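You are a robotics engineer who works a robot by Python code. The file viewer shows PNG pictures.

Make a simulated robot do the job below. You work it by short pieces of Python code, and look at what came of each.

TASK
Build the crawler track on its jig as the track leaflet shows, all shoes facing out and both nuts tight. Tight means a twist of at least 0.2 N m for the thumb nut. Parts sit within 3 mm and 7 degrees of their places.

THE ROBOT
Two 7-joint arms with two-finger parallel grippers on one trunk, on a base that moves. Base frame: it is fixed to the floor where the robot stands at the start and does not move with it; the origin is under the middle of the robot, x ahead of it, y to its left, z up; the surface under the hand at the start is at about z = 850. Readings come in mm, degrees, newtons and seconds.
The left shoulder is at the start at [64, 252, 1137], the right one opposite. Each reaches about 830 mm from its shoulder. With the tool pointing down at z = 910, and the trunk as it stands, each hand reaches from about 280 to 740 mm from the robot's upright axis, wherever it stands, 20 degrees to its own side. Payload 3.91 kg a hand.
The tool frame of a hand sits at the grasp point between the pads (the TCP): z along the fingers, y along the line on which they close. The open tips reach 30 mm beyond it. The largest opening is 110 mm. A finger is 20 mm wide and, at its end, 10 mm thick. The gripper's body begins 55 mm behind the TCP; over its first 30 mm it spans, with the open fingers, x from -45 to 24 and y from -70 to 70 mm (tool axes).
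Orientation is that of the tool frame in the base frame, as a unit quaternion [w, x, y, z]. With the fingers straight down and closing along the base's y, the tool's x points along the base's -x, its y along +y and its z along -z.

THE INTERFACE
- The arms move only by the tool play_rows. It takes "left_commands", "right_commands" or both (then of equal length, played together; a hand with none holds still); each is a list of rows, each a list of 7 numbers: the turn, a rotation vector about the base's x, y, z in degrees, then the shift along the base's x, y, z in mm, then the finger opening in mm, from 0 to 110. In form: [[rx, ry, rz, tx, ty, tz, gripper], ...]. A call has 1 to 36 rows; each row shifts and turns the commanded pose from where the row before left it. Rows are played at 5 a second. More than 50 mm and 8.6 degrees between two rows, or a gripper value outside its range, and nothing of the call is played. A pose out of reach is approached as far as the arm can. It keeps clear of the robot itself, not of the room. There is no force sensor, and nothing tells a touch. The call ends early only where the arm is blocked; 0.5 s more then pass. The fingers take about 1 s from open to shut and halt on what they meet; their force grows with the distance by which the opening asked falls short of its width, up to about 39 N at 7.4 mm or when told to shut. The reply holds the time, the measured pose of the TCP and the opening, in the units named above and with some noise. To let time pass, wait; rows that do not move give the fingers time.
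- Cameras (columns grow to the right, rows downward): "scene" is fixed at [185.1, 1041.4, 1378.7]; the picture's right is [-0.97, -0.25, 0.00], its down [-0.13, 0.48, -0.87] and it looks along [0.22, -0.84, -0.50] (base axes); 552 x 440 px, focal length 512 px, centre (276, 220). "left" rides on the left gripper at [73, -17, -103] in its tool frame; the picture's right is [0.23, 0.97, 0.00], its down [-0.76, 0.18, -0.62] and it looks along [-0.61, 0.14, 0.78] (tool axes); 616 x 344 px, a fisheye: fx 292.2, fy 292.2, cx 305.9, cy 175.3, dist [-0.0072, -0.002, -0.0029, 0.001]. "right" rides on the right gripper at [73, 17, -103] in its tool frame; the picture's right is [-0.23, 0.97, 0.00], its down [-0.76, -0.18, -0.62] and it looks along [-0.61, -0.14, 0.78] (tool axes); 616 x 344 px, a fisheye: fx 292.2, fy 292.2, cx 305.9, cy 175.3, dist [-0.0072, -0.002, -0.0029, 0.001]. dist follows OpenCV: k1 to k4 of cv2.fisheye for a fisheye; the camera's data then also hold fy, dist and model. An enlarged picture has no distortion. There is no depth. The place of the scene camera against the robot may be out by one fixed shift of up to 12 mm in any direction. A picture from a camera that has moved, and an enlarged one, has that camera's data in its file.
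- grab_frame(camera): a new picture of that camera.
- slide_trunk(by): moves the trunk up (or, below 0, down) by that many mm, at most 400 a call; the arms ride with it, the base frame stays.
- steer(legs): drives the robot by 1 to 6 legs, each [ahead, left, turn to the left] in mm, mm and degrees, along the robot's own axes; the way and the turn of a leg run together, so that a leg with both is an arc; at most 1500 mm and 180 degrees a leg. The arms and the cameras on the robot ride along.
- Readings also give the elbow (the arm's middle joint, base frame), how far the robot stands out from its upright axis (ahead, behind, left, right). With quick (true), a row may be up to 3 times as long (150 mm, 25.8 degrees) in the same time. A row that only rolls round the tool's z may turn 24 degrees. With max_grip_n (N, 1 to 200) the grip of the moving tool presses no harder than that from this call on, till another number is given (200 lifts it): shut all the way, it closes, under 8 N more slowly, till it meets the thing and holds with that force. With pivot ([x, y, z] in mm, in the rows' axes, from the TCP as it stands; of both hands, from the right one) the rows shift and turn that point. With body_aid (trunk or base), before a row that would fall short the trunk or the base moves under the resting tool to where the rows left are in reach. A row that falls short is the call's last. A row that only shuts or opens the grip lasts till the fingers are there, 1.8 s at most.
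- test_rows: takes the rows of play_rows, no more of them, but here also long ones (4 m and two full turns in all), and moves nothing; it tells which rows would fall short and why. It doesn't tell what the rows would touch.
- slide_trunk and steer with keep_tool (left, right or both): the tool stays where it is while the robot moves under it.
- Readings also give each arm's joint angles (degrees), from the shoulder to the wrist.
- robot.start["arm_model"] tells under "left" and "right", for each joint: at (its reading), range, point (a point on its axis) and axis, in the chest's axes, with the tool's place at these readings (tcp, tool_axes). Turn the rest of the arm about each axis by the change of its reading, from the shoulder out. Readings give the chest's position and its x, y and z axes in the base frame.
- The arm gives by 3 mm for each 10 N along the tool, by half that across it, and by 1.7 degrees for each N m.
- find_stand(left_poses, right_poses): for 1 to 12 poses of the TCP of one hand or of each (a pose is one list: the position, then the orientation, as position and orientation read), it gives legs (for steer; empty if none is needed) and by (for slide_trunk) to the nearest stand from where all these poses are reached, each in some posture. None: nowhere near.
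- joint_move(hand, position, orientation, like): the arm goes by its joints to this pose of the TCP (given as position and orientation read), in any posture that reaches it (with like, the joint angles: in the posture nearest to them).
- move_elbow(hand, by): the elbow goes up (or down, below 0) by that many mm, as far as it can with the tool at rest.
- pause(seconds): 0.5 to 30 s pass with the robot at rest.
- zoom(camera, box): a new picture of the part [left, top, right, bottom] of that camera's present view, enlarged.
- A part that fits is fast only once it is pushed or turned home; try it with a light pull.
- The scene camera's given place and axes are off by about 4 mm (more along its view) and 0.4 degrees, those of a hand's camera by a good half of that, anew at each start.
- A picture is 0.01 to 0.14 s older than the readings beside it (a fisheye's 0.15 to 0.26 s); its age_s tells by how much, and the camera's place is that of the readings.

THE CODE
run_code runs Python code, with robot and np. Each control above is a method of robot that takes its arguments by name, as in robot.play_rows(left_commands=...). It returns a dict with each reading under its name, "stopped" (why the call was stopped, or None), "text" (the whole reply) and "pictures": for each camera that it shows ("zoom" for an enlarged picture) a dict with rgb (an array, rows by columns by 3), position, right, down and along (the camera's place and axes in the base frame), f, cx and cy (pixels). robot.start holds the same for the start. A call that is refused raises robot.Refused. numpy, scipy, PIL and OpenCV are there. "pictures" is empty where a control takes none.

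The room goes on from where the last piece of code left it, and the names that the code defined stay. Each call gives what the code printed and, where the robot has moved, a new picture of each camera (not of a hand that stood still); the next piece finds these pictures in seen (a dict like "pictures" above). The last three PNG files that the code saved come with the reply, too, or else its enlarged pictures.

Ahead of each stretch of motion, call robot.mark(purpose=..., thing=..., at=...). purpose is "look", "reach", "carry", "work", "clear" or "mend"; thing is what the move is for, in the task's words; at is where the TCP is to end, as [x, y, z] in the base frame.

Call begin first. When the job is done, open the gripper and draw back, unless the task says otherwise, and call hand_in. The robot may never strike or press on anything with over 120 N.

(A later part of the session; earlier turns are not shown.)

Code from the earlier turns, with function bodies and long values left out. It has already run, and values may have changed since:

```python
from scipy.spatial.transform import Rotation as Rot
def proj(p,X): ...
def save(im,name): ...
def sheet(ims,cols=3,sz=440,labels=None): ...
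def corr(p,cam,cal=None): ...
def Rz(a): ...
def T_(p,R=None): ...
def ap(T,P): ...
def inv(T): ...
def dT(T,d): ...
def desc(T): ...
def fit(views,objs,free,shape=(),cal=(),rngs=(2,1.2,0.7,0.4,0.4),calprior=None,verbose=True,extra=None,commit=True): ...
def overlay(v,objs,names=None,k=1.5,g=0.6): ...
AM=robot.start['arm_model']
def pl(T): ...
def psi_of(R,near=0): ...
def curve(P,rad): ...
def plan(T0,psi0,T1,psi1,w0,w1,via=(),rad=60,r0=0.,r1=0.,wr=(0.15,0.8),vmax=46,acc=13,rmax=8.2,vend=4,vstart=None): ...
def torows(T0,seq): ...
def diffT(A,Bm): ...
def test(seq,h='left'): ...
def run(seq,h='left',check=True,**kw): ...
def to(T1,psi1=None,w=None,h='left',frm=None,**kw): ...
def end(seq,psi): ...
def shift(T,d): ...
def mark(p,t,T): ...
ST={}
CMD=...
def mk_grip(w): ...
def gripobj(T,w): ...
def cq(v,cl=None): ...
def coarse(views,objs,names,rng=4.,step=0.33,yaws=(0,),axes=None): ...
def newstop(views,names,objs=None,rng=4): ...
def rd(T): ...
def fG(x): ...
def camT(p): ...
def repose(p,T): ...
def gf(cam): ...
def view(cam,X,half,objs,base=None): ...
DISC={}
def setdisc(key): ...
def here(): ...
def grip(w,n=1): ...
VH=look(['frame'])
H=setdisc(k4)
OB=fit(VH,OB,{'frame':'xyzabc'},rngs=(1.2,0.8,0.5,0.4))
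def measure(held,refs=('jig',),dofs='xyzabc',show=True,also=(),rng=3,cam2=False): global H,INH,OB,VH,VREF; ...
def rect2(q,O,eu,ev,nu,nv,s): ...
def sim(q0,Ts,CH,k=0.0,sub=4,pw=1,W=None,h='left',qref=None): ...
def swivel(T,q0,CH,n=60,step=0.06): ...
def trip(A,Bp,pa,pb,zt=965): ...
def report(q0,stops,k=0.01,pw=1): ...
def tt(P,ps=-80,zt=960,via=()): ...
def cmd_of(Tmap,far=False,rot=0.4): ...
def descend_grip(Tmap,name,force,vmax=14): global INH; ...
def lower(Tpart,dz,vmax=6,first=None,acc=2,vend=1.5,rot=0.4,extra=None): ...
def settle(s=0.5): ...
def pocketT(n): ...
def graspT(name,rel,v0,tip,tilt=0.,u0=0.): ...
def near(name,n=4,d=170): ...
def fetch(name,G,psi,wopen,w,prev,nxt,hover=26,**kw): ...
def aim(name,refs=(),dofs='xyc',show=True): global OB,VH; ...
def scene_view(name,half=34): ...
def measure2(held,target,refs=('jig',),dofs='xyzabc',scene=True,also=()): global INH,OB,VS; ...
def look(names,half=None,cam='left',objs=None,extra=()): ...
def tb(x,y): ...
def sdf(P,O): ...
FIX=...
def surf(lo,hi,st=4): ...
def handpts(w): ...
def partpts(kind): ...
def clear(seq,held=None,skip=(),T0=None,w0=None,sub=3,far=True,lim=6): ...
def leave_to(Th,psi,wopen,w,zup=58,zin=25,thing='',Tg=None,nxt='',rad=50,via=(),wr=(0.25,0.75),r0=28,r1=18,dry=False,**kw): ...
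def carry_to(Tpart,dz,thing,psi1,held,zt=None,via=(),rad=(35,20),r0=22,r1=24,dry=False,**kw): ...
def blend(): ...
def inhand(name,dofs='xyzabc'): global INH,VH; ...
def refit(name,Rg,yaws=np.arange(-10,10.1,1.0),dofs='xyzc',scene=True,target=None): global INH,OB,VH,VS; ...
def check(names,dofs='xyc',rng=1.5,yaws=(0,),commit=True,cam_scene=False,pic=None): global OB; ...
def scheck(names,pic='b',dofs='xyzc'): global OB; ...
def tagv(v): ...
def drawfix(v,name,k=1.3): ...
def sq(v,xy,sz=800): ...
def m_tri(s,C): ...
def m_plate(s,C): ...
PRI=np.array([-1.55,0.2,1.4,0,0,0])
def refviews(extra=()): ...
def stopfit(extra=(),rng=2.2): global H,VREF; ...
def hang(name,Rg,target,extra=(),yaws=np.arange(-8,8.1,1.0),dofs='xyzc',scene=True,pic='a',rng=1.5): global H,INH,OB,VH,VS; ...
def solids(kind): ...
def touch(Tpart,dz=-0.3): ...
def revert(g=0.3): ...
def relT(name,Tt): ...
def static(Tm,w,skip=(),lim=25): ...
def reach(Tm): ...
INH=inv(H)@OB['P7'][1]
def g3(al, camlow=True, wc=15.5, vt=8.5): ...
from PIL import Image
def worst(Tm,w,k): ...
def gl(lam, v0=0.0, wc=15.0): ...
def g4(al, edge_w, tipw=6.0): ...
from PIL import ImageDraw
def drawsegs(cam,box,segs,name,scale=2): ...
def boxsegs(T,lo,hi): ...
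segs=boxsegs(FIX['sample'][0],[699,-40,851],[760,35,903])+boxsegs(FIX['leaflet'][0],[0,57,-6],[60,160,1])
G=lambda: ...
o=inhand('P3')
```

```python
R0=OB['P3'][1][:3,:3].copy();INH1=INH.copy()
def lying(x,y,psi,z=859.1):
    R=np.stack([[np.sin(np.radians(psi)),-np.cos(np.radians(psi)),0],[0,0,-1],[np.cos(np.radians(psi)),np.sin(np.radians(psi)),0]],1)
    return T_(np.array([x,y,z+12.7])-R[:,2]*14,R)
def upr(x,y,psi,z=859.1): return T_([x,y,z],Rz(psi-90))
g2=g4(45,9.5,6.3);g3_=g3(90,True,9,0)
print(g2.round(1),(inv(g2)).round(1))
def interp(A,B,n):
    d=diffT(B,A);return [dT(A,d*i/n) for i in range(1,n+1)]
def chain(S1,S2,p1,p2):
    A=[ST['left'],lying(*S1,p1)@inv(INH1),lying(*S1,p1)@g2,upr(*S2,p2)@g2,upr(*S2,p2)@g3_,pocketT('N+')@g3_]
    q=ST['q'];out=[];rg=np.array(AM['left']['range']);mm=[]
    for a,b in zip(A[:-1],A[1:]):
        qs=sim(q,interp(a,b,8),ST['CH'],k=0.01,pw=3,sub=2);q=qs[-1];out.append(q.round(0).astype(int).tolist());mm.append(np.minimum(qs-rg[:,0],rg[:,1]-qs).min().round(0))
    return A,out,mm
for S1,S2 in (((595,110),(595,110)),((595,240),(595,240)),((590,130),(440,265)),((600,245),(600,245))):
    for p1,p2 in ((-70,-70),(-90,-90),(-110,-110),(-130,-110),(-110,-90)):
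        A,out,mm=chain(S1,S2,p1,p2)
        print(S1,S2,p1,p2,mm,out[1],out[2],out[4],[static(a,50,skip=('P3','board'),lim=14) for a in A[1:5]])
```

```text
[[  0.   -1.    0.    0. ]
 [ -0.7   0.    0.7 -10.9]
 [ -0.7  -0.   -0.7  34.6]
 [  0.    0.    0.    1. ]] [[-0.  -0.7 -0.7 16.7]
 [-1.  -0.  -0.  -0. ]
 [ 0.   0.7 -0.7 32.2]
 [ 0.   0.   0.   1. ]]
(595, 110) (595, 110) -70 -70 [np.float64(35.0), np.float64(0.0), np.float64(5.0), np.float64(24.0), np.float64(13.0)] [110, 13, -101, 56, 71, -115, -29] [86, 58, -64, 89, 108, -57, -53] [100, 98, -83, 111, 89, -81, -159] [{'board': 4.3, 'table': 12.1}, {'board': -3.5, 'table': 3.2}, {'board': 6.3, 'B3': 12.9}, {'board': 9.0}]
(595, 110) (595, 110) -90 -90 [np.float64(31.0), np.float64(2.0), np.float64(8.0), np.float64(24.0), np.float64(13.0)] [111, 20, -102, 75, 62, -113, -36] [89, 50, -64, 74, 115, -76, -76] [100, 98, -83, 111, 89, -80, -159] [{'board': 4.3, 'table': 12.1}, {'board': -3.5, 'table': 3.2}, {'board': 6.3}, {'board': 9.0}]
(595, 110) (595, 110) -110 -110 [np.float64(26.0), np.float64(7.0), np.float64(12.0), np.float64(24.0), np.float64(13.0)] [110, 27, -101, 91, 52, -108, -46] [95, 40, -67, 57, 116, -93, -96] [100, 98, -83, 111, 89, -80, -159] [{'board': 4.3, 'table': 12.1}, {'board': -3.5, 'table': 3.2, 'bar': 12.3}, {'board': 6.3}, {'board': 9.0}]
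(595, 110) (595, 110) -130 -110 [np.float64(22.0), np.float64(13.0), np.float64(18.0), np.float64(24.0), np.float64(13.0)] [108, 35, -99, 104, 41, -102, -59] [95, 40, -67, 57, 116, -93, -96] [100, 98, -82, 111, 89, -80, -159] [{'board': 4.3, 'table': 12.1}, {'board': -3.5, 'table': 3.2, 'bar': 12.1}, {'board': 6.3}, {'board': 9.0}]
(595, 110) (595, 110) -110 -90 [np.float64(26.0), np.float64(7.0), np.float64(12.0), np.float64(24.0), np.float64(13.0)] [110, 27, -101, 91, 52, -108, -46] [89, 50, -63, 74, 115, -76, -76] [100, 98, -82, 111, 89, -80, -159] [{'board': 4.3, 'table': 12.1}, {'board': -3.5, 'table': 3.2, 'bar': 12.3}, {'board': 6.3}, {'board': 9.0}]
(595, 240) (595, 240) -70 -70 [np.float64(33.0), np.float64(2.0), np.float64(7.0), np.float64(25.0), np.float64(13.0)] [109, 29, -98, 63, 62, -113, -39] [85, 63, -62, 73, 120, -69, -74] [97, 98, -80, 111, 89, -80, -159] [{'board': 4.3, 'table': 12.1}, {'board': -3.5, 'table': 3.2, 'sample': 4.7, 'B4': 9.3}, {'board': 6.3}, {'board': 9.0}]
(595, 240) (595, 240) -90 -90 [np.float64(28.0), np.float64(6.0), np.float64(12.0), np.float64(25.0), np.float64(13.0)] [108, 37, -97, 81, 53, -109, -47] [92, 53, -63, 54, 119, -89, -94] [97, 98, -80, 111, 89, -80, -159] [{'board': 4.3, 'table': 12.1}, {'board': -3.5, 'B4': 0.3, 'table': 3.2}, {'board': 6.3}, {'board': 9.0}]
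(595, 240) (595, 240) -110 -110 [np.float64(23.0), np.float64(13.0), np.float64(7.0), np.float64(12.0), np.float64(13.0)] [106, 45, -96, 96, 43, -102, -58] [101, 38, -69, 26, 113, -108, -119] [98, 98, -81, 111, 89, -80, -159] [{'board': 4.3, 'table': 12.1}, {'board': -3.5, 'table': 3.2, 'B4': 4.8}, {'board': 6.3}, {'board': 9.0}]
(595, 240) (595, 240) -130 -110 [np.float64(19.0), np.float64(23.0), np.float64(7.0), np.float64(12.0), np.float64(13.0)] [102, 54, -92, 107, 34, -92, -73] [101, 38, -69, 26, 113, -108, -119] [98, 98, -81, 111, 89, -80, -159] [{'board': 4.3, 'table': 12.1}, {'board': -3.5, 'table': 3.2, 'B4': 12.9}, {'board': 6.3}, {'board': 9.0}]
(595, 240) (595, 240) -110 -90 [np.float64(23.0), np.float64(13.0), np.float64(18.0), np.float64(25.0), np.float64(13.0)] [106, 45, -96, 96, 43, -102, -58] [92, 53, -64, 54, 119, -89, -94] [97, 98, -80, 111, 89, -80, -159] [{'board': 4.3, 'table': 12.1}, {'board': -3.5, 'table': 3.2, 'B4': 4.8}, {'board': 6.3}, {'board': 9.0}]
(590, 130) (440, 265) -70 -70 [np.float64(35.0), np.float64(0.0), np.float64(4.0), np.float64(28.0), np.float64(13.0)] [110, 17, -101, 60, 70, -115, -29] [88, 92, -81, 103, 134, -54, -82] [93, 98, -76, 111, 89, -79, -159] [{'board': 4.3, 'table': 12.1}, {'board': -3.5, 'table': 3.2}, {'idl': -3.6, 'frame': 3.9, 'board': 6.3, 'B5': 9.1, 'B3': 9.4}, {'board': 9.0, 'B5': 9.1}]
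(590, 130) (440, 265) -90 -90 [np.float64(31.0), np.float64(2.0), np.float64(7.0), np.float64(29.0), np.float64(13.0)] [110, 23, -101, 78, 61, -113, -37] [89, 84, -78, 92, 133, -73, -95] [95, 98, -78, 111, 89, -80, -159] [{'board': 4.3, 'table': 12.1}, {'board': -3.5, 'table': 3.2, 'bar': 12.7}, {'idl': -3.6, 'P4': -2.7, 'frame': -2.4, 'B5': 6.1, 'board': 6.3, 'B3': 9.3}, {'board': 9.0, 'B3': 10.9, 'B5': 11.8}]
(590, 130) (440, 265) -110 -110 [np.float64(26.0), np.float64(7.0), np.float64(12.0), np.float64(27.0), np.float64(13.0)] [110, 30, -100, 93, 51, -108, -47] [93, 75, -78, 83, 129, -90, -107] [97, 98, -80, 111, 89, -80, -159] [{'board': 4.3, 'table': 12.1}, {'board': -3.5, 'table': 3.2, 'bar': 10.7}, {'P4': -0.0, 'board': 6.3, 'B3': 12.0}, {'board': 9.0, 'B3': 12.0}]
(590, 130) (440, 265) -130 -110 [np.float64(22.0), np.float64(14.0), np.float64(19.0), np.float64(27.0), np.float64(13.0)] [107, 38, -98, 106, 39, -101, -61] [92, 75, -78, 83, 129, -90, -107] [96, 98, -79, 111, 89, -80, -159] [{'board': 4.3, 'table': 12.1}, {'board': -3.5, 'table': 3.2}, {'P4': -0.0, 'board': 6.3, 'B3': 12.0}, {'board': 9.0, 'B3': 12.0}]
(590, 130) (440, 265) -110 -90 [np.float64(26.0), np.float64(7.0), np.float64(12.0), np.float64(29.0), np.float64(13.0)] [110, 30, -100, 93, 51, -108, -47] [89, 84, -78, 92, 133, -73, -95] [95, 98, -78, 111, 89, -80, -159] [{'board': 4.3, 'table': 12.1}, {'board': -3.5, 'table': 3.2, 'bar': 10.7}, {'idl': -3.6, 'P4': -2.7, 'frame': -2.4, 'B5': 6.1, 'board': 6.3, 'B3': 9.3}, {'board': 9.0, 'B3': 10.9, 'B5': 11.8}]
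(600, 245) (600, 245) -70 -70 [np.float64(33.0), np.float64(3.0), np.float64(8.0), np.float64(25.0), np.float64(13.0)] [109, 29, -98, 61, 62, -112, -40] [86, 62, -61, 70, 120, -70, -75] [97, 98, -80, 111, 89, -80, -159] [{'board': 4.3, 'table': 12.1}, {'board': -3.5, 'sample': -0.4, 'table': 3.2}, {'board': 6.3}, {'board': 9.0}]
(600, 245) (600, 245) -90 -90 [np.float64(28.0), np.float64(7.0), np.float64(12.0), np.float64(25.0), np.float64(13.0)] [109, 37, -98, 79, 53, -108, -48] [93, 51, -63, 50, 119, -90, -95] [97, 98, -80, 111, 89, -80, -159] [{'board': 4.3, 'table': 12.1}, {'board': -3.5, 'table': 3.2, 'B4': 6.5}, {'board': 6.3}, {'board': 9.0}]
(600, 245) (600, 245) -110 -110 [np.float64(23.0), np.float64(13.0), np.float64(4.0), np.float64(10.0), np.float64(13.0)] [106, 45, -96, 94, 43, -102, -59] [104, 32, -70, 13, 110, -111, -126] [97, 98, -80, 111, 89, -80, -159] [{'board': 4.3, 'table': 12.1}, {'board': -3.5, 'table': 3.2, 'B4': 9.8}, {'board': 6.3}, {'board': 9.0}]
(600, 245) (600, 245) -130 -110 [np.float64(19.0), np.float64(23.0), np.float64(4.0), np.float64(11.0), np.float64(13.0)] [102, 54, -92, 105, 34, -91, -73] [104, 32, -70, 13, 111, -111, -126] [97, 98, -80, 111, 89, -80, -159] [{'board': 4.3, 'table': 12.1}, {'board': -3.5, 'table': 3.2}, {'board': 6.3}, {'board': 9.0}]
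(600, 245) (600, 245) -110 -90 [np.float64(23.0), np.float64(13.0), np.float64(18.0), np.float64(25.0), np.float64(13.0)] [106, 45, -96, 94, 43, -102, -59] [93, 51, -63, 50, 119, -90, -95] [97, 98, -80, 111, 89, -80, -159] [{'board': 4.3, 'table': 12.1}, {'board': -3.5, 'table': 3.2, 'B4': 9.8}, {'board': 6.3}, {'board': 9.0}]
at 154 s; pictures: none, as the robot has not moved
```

```python
S1=lying(592,115,-125)
Tc=cmd_of(shift(S1,[0,0,3.0])@inv(INH),far=True);T0=CMD['left']
psi=psi_of(Tc[:3,:3],-125)[0]
seq=to(Tc,psi,via=[T0[:3,3]-T0[:3,2]*50,Tc[:3,3]+[0,0,32]],rad=22,r0=32,r1=12,vend=3)
print(len(seq),clear(seq,'P3'))
test(seq)
```

```text
clearance (mm,row of 20): {'part-leaflet': (0.8, 1), 'part-table': (2.6, 1), 'part-board': (2.7, 20), 'hand-sample': (4.8, 1), 'hand-leaflet': (4.8, 1)}
20 {('hand', 'B2'): (148.6, 1), ('part', 'B2'): (171.3, 4), ('hand', 'B3'): (105.6, 20), ('part', 'B3'): (117.8, 17), ('hand', 'B4'): (41.3, 20), ('part', 'B4'): (48.1, 19), ('hand', 'bar'): (23.8, 20), ('part', 'bar'): (32.3, 20), ('hand', 'table'): (7.7, 1), ('part', 'table'): (2.6, 1), ('hand', 'board'): (7.4, 20), ('part', 'board'): (2.7, 20), ('hand', 'tester'): (255.9, 20), ('part', 'tester'): (265.6, 20), ('hand', 'sample'): (4.8, 1), ('part', 'sample'): (24.5, 1), ('hand', 'scrap'): (205.5, 20), ('part', 'scrap'): (235.0, 1), ('hand', 'leaflet'): (4.8, 1), ('part', 'leaflet'): (0.8, 1), ('hand', 'B5'): (186.5, 20), ('part', 'B5'): (204.6, 17), ('hand', 'B6'): (195.5, 20), ('part', 'B6'): (203.4, 20)}
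at 154 s; pictures: scene
```

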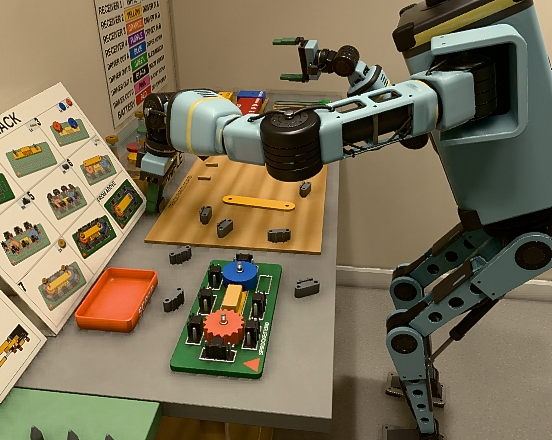

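```python
Tc=cmd_of(shift(S1,[0,0,1.2])@inv(INH),far=True)
seq=to(Tc,psi,via=[T0[:3,3]-T0[:3,2]*50,Tc[:3,3]+[0,0,32]],rad=22,r0=32,r1=14,vend=2)
mark('carry','pin link',Tc);run(seq);settle()
o=inhand('P3');Tp=dT(ST['left'],PRI)@INH
print(desc(inv(S1)@Tp),'z of origin',Tp[2,3],S1[2,3],PRI)
v=scene_view('P3');OB['P3']=('pin',Tp);save(sheet([overlay(v,o) for v in VH]+[overlay(scene_view('P3'),OB)],2,500),'a')
```

```text
t=159.0 n=21 meas-cmd [-4.27, -0.75, -2.74, 0.05, -0.04, 0.12] w 35.6 psi -125 q [103, 41, -78, 75, 93, -92, -92]
in hand p=[16.66 -0.09 20.44] yaw=-90.10 up=[-0.974, 0.003, 0.228] tilt=76.80 | change [-0.21  0.08  0.42  0.22 -0.47  0.13] {'P3': ['l 137/147 0.06']}
p=[2.09 0.18 1.83] yaw=-0.19 up=[-0.001, -0.007, 1.0] tilt=0.41 z of origin 871.6206941647455 871.8000000000001 [-1.55  0.2   1.4   0.    0.    0.  ]
at 159 s; pictures: scene, left, a.png
```

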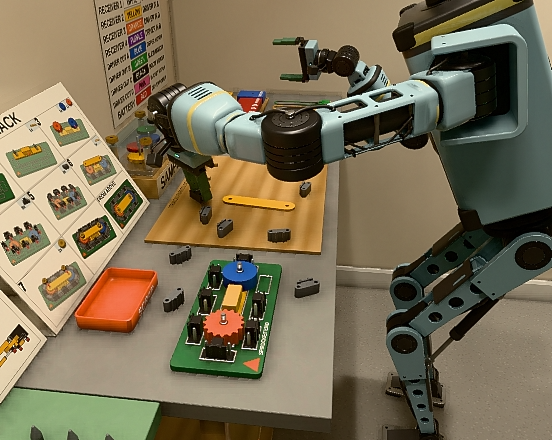

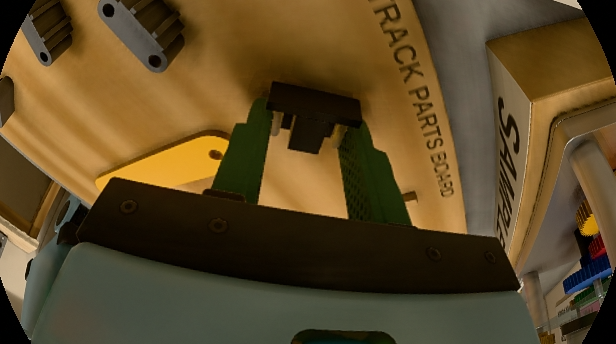

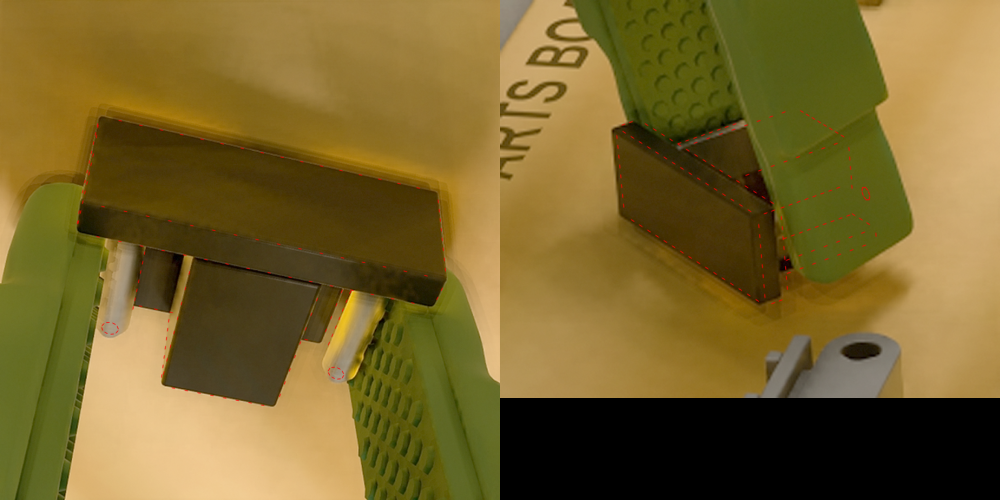

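```python
DISC['d']=diffT(dT(ST['left'],PRI),CMD['left']);print(DISC['d'])
Tp=T_(np.r_[Tp[:2,3],871.8],S1[:3,:3]);OB['P3']=('pin',Tp)
g2=g4(42,6.8-2.4*np.tan(np.radians(42)),6.8);print(static(Tp@g2,50,skip=('P3',),lim=14))
def pitchseq(Tp,ga,gb,w,n,lift,back):
    # swing the tool about its closing axis, tips passing a little higher on the way
    gb=gb@T_([0,0,-back],np.eye(3));ta,tb=ap(ga,[0,0,30]),ap(gb,[0,0,30]);rv=Rot.from_matrix(gb[:3,:3]@ga[:3,:3].T).as_rotvec();out=[]
    for i in range(1,n+1):
        s=i/n;s=0.5*s+0.5*(3*s*s-2*s**3);R=Rot.from_rotvec(rv*s).as_matrix()@ga[:3,:3];tip=ta+(tb-ta)*s-R[:,2]*lift*np.sin(np.pi*s)
        out.append((cmd_of(Tp@T_(tip-30*R[:,2],R),rot=1.0),w))
    return out
seq=[(CMD['left'],50.)]+pitchseq(Tp,inv(INH),g2,50.,9,4,9)
c=clear(seq,far=False,w0=50,lim=12);test(seq)
```

```text
[-5.92 -0.25 -1.34  0.06 -0.03  0.22]
{'board': 1.7, 'table': 9.5}
clearance (mm,row of 10): {'hand-P3': (3.1, 1), 'hand-board': (4.5, 1)}
at 159 s; pictures: scene
```

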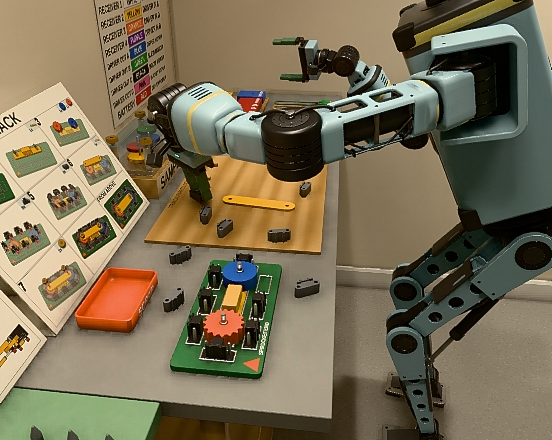

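```python
mark('reach','pin link',cmd_of(Tp@g2,rot=1.0));run(seq);settle()
aim('P3',dofs='xyc');print(desc(inv(OB['P3'][1])@H));print(desc(g2))
```

```text
t=162.2 n=10 meas-cmd [-2.66, -0.89, -2.63, 0.17, 0.05, -0.0] w 49.8 psi -125 q [110, 35, -98, 103, 47, -104, -57]
@162.7 offset [-2.62, -0.77, 1.44, 0.01, 0.0, 0.01] {'P3': ['l 154/194 0.13']}
disc [-5.48, -1.86, -1.69, -0.0, 0.08, 0.08]
P3 p=[597.33 126.2  871.8 ] yaw=145.13 up=[-0.572, -0.82, 0.0] tilt=90.00 | l 177/194 0.10
moved by [0.06 0.03 0.   0.   0.   0.13]
p=[ -1.16 -24.34  41.46] yaw=-90.35 up=[-0.002, 0.744, -0.668] tilt=131.89
p=[  0.   -18.    34.31] yaw=-90.00 up=[0.0, 0.743, -0.669] tilt=132.00
at 163 s; pictures: scene, left, a.png
```

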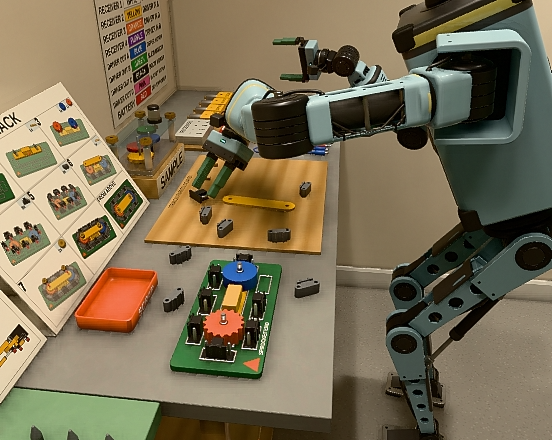

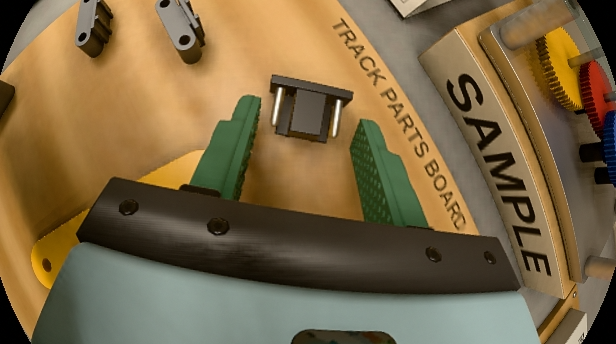

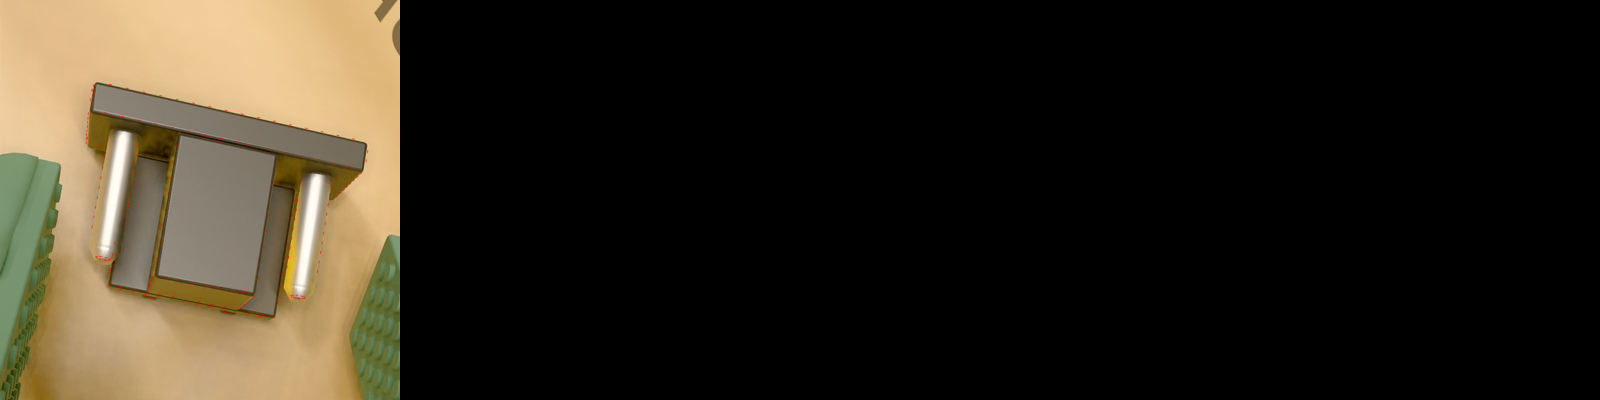

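```python
descend_grip(OB['P3'][1]@g2@T_([0,0,0.8],np.eye(3)),'P3',26)
print(ST['w']);o=inhand('P3');print(desc(inv(INH)))
save(sheet([overlay(v,o) for v in VH]+[overlay(scene_view('P3'),OB)],2,500),'a')
```

```text
t=164.4 n=3 meas-cmd [-1.11, -0.06, -2.6, 0.18, 0.18, 0.16] w 35.3 psi -125 q [110, 35, -98, 102, 47, -103, -58]
35.3
in hand p=[12.25 -0.28 35.7 ] yaw=-90.18 up=[-0.737, 0.003, -0.676] tilt=132.55 | change [-1.2  -0.28  0.17  0.05 -0.55 -0.18] {'P3': ['l 149/160 0.06']}
p=[ -0.21 -18.02  33.17] yaw=-90.26 up=[-0.001, 0.737, -0.676] tilt=132.55
at 164 s; pictures: scene, left, a.png
```

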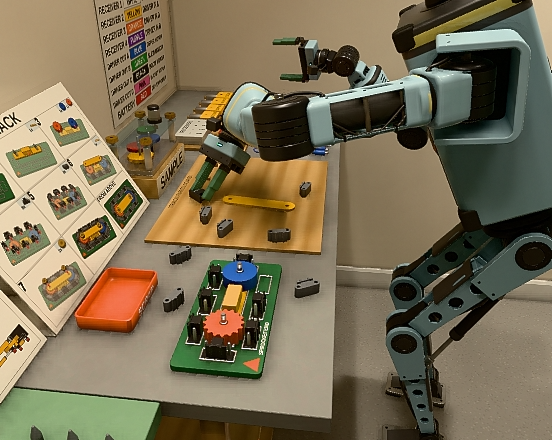

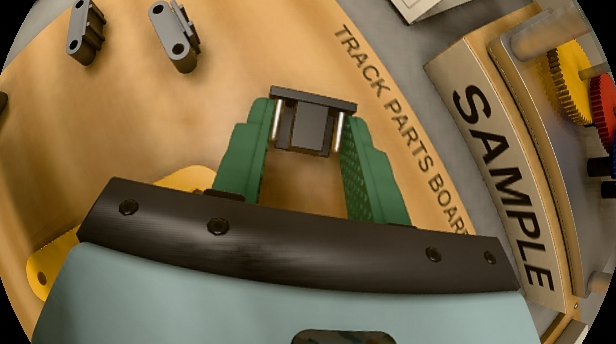

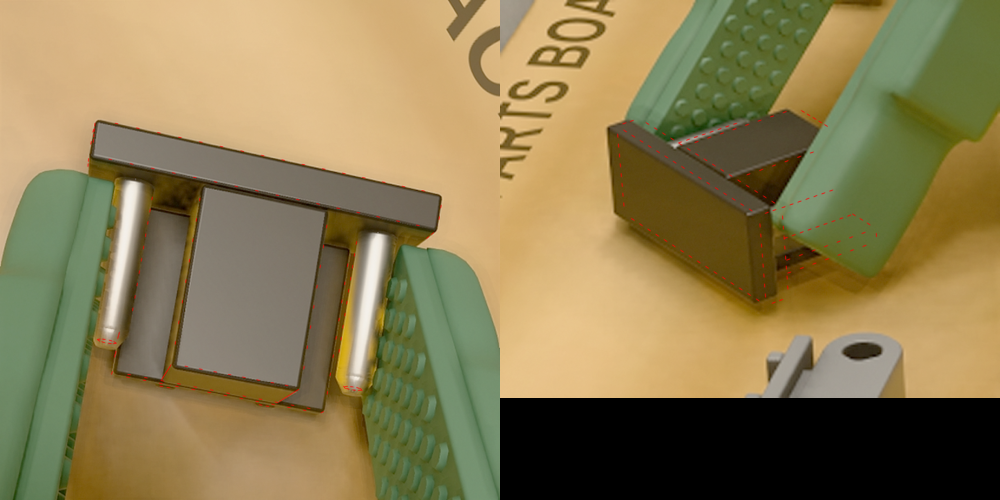

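```python
DISC['d']=diffT(dT(ST['left'],PRI),CMD['left'])
Pa=dT(ST['left'],PRI)@INH;S2=upr(590,122,-102)
def partswing(Pa,Pb,n,lift,c=np.array([0,3.,13])):
    ca,cb=ap(Pa,c),ap(Pb,c);rv=Rot.from_matrix(Pb[:3,:3]@Pa[:3,:3].T).as_rotvec();out=[]
    for i in range(1,n+1):
        s=i/n;sr=np.clip((s-0.06)/0.82,0,1);sr=0.55*sr+0.45*(3*sr*sr-2*sr**3);R=Rot.from_rotvec(rv*sr).as_matrix()@Pa[:3,:3]
        cc=ca+(cb-ca)*sr+[0,0,lift*np.sin(np.pi*s)**1.0*(1-0.5*s**3)]
        out.append((cmd_of(T_(cc-R@c,R)@inv(INH),rot=1.0),0.))
    return out
seq=partswing(Pa,shift(S2,[0,0,1.3]),17,20)
c=clear(seq,'P3',far=False,lim=14);test(seq)
print([round(np.degrees(Rot.from_matrix(b[0][:3,:3]@a[0][:3,:3].T).magnitude()),1) for a,b in zip(seq[:-1],seq[1:])])
```

```text
clearance (mm,row of 17): {'part-board': (0.5, 1), 'hand-board': (2.7, 1), 'part-table': (8.3, 1), 'hand-table': (10.5, 1)}
[np.float64(4.1), np.float64(5.3), np.float64(6.2), np.float64(6.9), np.float64(7.5), np.float64(7.9), np.float64(8.0), np.float64(8.0), np.float64(7.8), np.float64(7.5), np.float64(6.9), np.float64(6.2), np.float64(5.3), np.float64(4.0), np.float64(0.0), np.float64(0.0)]
at 164 s; pictures: scene
```

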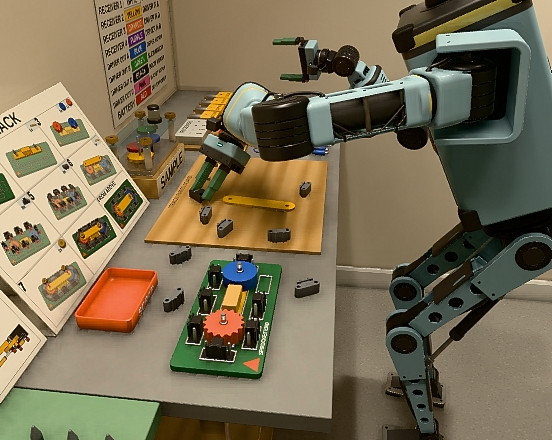

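```python
mark('carry','pin link',seq[-1][0]);run(seq);settle()
o=inhand('P3');Tp=dT(ST['left'],PRI)@INH;print(desc(Tp))
OB['P3']=('pin',Tp);vs=scene_view('P3');o2=fit([vs],OB,{'P3':'xyz'},rngs=(2,1.2,0.7,0.5),verbose=False);print(desc(o2['P3'][1]),fit.info)
save(sheet([overlay(v,o) for v in VH]+[overlay(vs,OB)],2,500),'a')
```

```text
t=168.1 n=17 meas-cmd [-2.31, -0.54, -2.76, 0.09, -0.27, -0.09] w 35.3 psi -102 q [92, 45, -64, 61, 119, -88, -92]
in hand p=[12.31 -0.3  35.39] yaw=-90.22 up=[-0.74, 0.005, -0.672] tilt=132.23 | change [ 0.06 -0.02 -0.31  0.11  0.32 -0.04] {'P3': ['l 154/159 0.07']}
p=[588.92 121.85 860.39] yaw=167.70 up=[-0.007, -0.004, 1.0] tilt=0.49
p=[590.33 117.53 858.31] yaw=167.70 up=[-0.007, -0.004, 1.0] tilt=0.49 {'P3': ['s 46/178 0.18']}
at 169 s; pictures: scene, left, a.png
```

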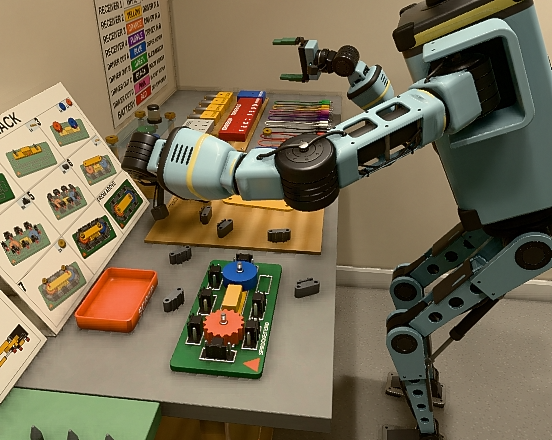

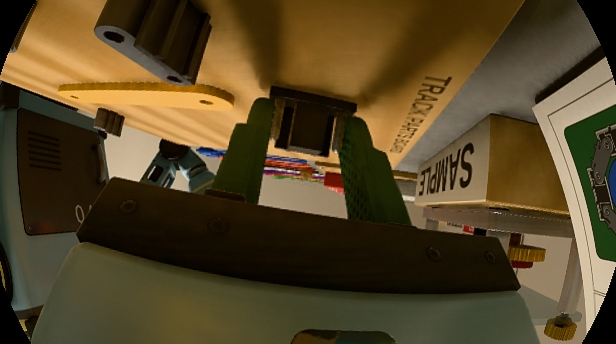

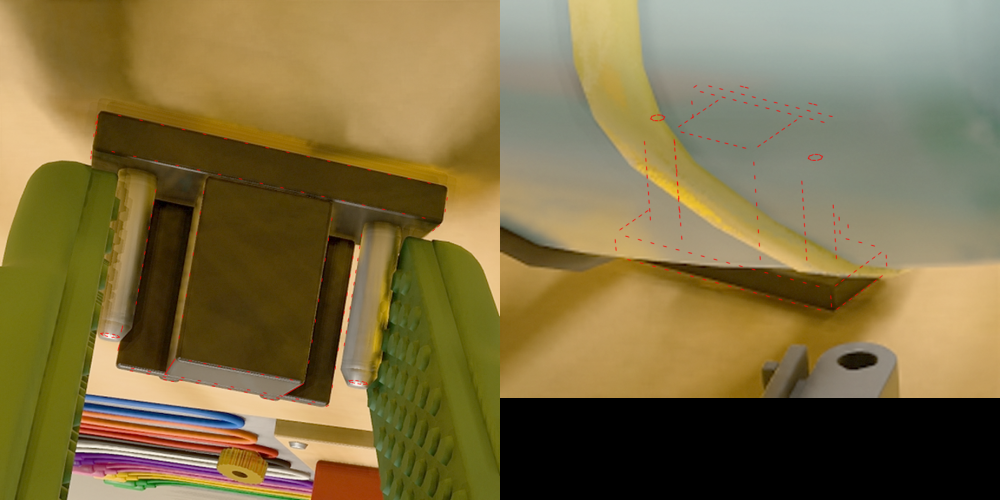

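```python
DISC['d']=diffT(dT(ST['left'],PRI),CMD['left'])
Tp=T_([588.9,121.85,859.1],Rz(167.7));OB['P3']=('pin',Tp)
g5=T_([0,1.5,0],np.eye(3))@g3(90,True,8.0,0)
print(static(pocketT('N+')@g5,36,skip=('P3',),lim=10),static(pocketT('N+')@g5,43,skip=('P3',),lim=10))
Tl=shift(CMD['left'],[0,0,-1.0])
mark('carry','pin link',Tl);run([(Tl,0.)],check=False)
DISC['d'][2]=-1.5
seq=[(CMD['left'],50.)]+pitchseq(Tp,inv(INH),g5,50.,8,4,10)
c=clear(seq,far=False,w0=50,lim=12)
mark('reach','pin link',cmd_of(Tp@g5,rot=1.0));run(seq);settle()
aim('P3',dofs='xyc');print(desc(inv(OB['P3'][1])@H));print(desc(g5))
```

```text
{'idl': 6.0, 'jig': 8.2} {'idl': 8.0, 'jig': 8.2, 'P2': 9.4}
t=169.0 n=1 meas-cmd [-3.41, -0.54, -1.36, 0.09, -0.27, -0.09] w 35.3 psi -102 q [92, 45, -64, 61, 119, -88, -92]
clearance (mm,row of 9): {'hand-P3': (2.8, 1), 'hand-board': (5.1, 1)}
t=171.4 n=9 meas-cmd [-3.44, -0.82, -0.8, -0.04, 0.07, 0.12] w 50.6 psi -102 q [107, 43, -81, 86, 83, -91, -60]
@171.9 offset [-0.3, 0.3, 1.18, 0.01, -0.01, -0.01] {'P3': ['l 197/208 0.06']}
disc [-3.84, -0.52, 0.28, -0.18, 0.08, 0.11]
P3 p=[588.9  121.86 859.1 ] yaw=167.85 up=[0.0, 0.0, 1.0] tilt=0.00 | l 200/208 0.06
moved by [-0.    0.01  0.    0.    0.    0.15]
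p=[-0.18  1.76 49.78] yaw=-89.95 up=[0.005, 0.006, -1.0] tilt=179.56
p=[ 0.   1.5 38. ] yaw=-90.00 up=[0.0, 0.0, -1.0] tilt=180.00
at 172 s; pictures: scene, left, a.png
```

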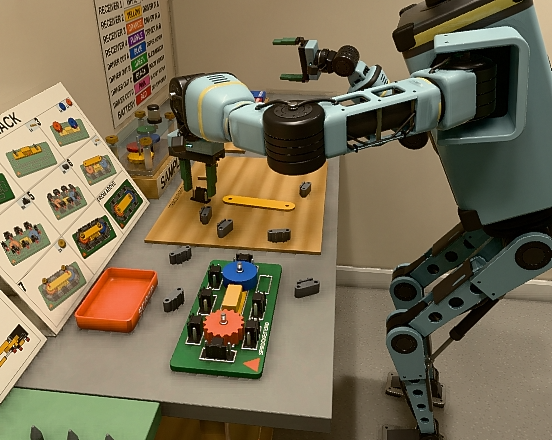

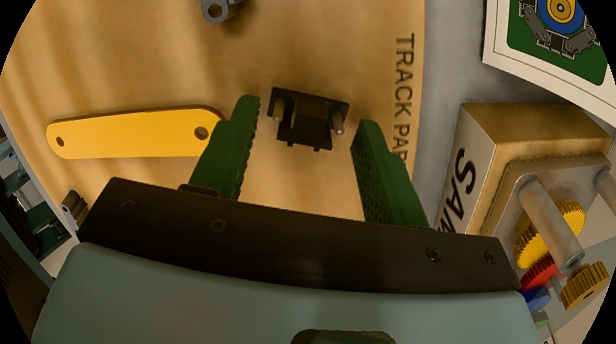

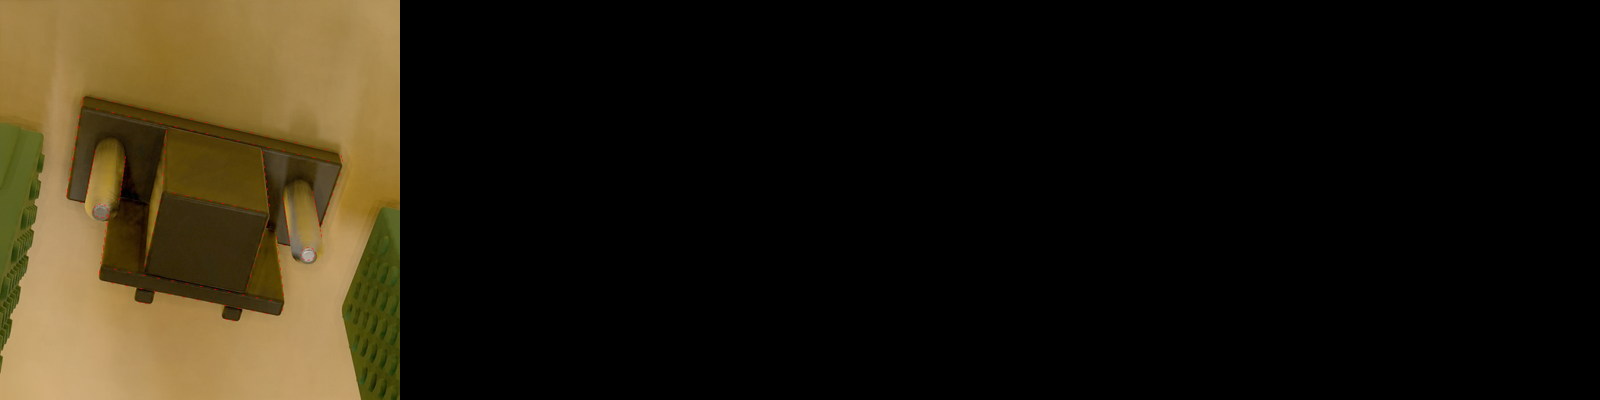

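```python
descend_grip(OB['P3'][1]@g5,'P3',26)
print(ST['w']);o=inhand('P3');Rg=INH[:3,:3].copy()
Tt=pocketT('N+')
carry_to(Tt@T_([0,1.5,0],np.eye(3)),32,'pin link',-172.4,'P3',r1=50,dry=True)
```

```text
t=173.9 n=4 meas-cmd [-2.72, -1.41, -1.52, 0.02, 0.1, 0.11] w 35.7 psi -102 q [106, 43, -82, 86, 82, -90, -60]
35.7
in hand p=[ 1.01  0.05 38.26] yaw=-90.10 up=[0.001, -0.003, -1.0] tilt=179.83 | change [-0.49  0.05  0.26 -0.16 -0.08 -0.1 ] {'P3': ['l 151/155 0.06']}
clearance (mm,row of 14): {}
at 174 s; pictures: scene, left, 1103_zoom.png
```

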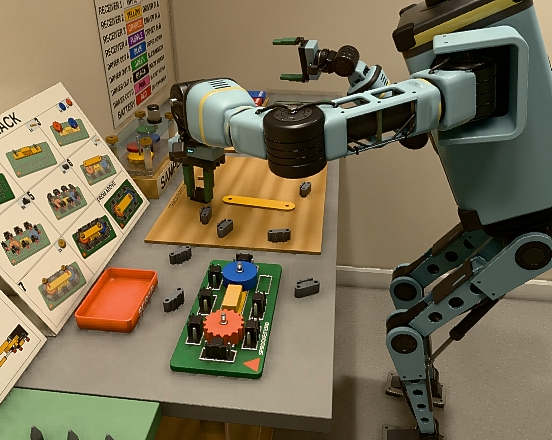

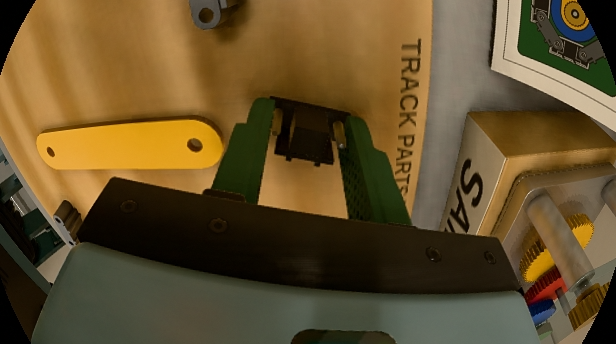

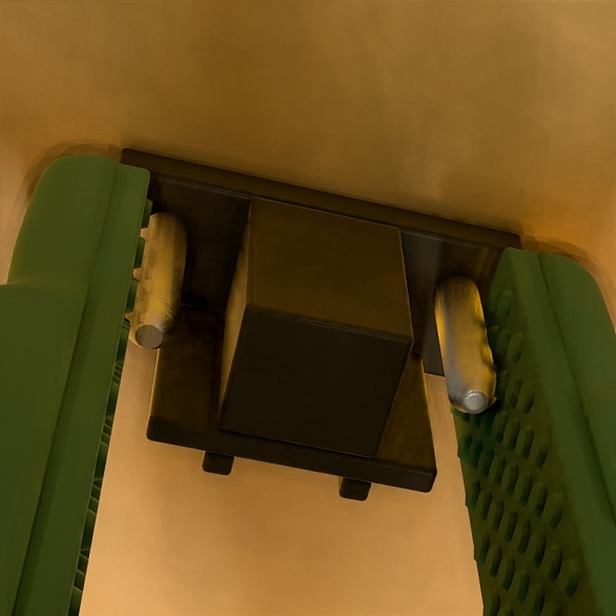

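```python
carry_to(Tt@T_([0,1.5,0],np.eye(3)),32,'pin link',-172.4,'P3',r1=50);settle()
hang('P3',None,Tt,extra=('idl',))
```

```text
clearance (mm,row of 14): {}
t=177.4 n=15 meas-cmd [-3.12, -0.8, -1.8, 0.18, 0.08, -0.2] w 35.7 psi -172 q [105, 99, -81, 112, 90, -86, -159]
@177.9 offset [-1.34, 0.27, 1.21, -0.04, -0.01, 0.04] disc [-4.65, -0.74, -0.59, 0.14, 0.07, -0.17] {'jig': ['l 37/51 0.16', 'l 14/23 0.23', 'l 51/76 0.20', 'l 40/49 0.12', 'l 9/13 0.12'], 'tri': ['l 42/42 0.02', 'l 42/42 0.02'], 'idl': ['l 75/101 0.14']}
HAND rel target p=[-0.15  2.56 32.23] yaw=-0.32 up=[-0.003, -0.001, 1.0] tilt=0.16 {'P3': ['l 138/153 0.07']}
BOTH rel target p=[-0.13  2.42 32.51] yaw=-0.27 up=[-0.003, -0.001, 1.0] tilt=0.16 ['l 138/153 0.08', 's 34/40 0.05'] offset [-1.34  0.25  1.23]
in hand p=[ 1.55 -0.1  37.47] yaw=-90.00 up=[0.001, -0.003, -1.0] tilt=179.82
at 178 s; pictures: scene, left, a.png
```

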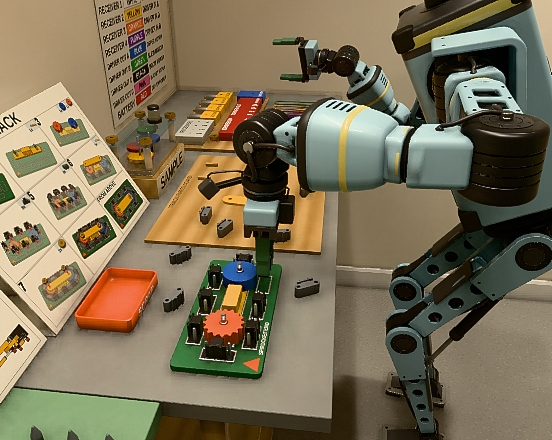

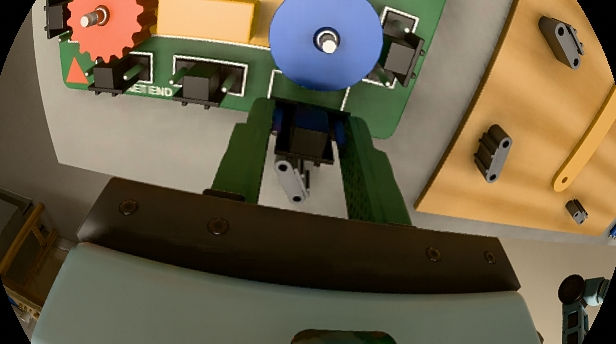

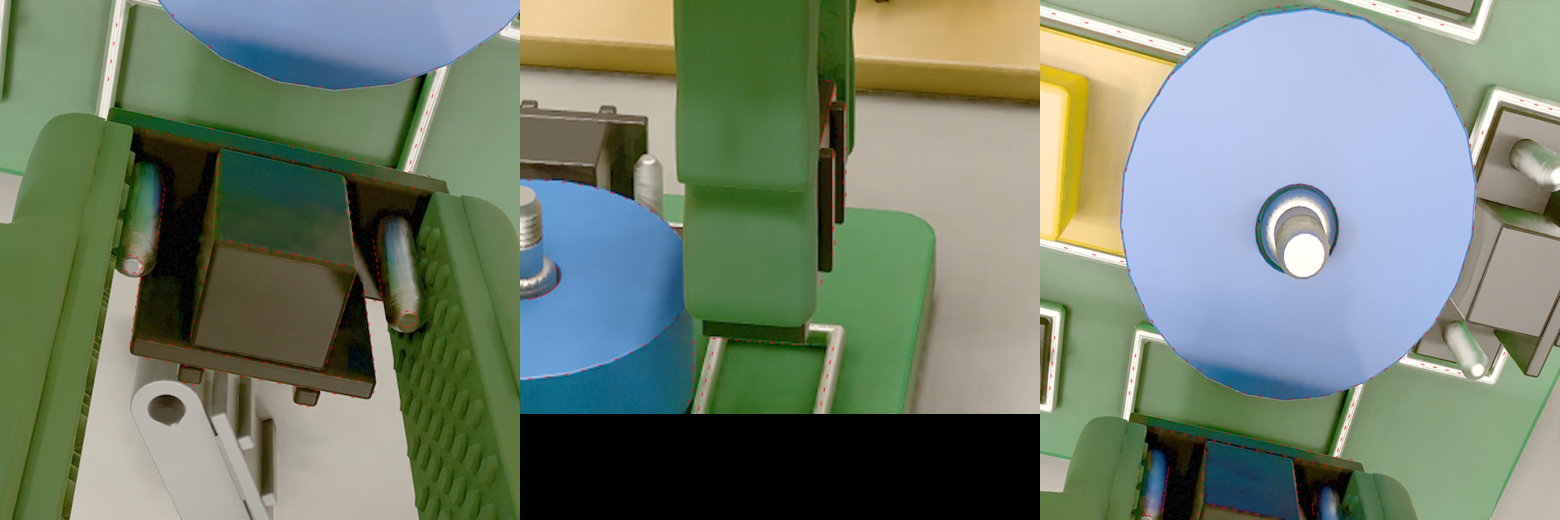

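```python
revert(0.3)
lower(Tt@T_([0,0.3,0],np.eye(3)),5,vmax=12,acc=4);settle()
hang('P3',None,Tt,extra=('idl',))
```

```text
t=179.1 n=5 meas-cmd [-2.88, -1.46, -1.65, 0.12, 0.1, 0.2] w 35.7 psi -172 q [102, 98, -83, 112, 89, -82, -158]
@179.6 offset [-1.69, 0.54, 0.91, 0.0, 0.02, -0.03] disc [-4.47, -1.03, -0.44, 0.12, 0.12, 0.17] {'jig': ['l 19/28 0.14', 'l 10/20 0.23', 'l 27/49 0.24', 'l 28/38 0.13', 'l 9/16 0.19'], 'tri': ['l 38/38 0.02', 'l 38/38 0.02'], 'idl': ['l 84/110 0.13']}
HAND rel target p=[-0.44  0.99  4.57] yaw=0.33 up=[-0.001, -0.001, 1.0] tilt=0.11 {'P3': ['l 123/129 0.06']}
BOTH rel target p=[-0.41  0.81  4.88] yaw=0.23 up=[-0.001, -0.001, 1.0] tilt=0.11 ['l 125/129 0.06', 's 31/37 0.15'] offset [-1.7   0.53  0.95]
in hand p=[ 1.44 -0.02 37.62] yaw=-89.99 up=[0.002, -0.003, -1.0] tilt=179.83
at 180 s; pictures: scene, left, a.png
```

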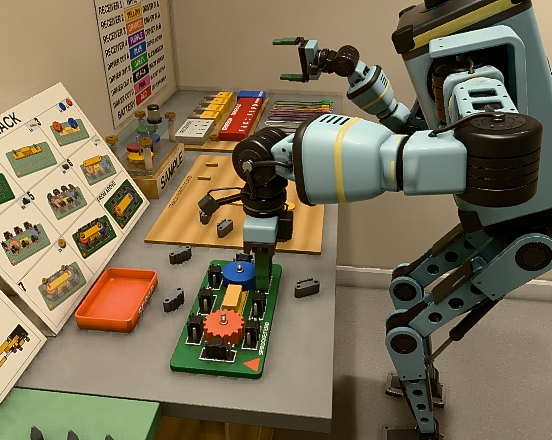

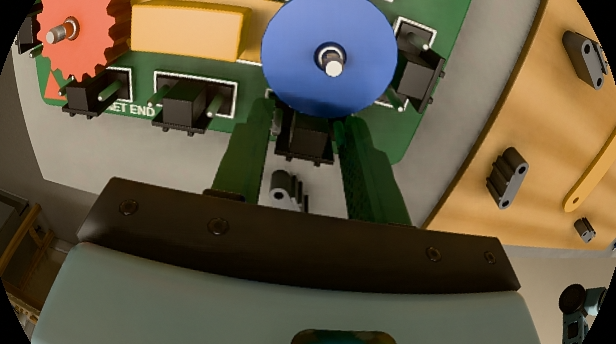

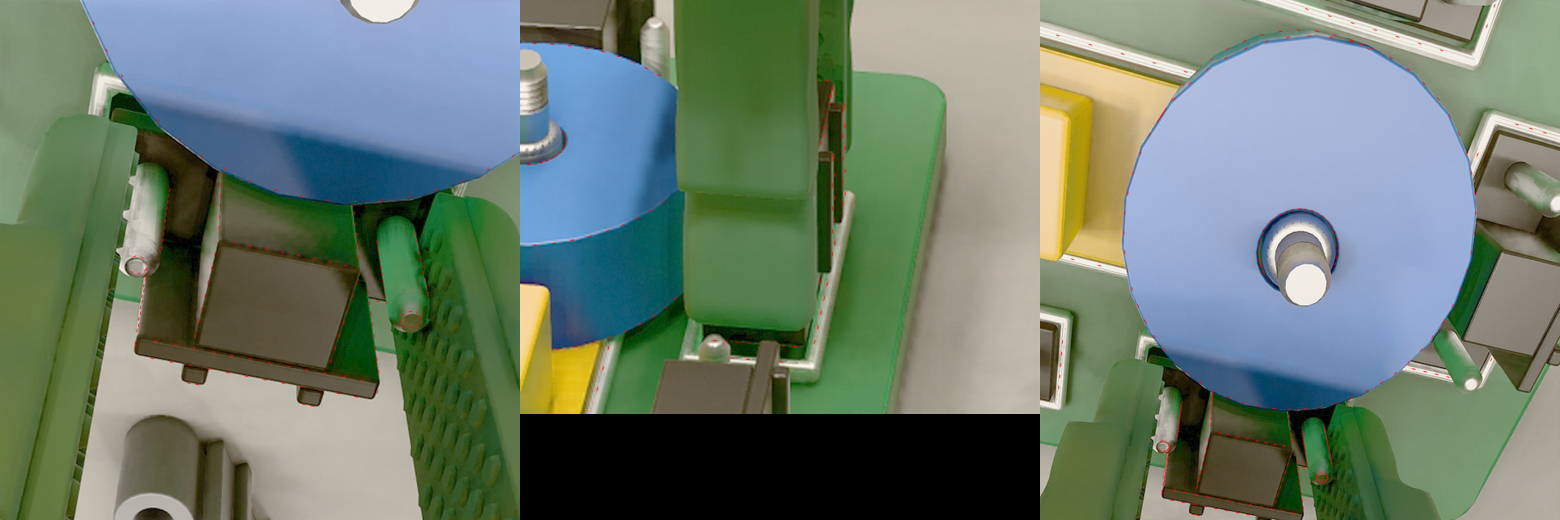

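```python
lower(Tt@T_([-0.1,0.1,0],np.eye(3)),0.0,vmax=2.5,acc=1.5,first=1.8);settle()
hang('P3',None,Tt,extra=('idl',),dofs='xyzabc')
```

```text
t=180.5 n=3 meas-cmd [-2.48, -0.91, -1.67, 0.12, 0.13, 0.33] w 35.7 psi -172 q [102, 98, -84, 111, 88, -81, -159]
@181.0 offset [-1.89, 0.14, 1.28, -0.02, 0.0, -0.03] disc [-4.37, -0.77, -0.49, 0.1, 0.13, 0.3] {'jig': ['l 19/28 0.20', 'l 13/23 0.24', 'l 22/48 0.27', 'l 28/39 0.17', 'l 11/17 0.22'], 'tri': ['l 23/23 0.04', 'l 38/38 0.03'], 'idl': ['l 94/117 0.12']}
HAND rel target p=[ 0.22  0.24 -0.29] yaw=0.20 up=[-0.005, -0.006, 1.0] tilt=0.45 {'P3': ['l 111/116 0.06']}
BOTH rel target p=[ 0.32 -0.08  0.1 ] yaw=0.00 up=[-0.006, -0.003, 1.0] tilt=0.37 ['l 106/114 0.04', 's 24/32 0.09'] offset [-1.92  0.14  1.27]
in hand p=[ 1.55 -0.13 37.42] yaw=-89.77 up=[0.003, 0.002, -1.0] tilt=179.79
at 181 s; pictures: scene, left, a.png
```

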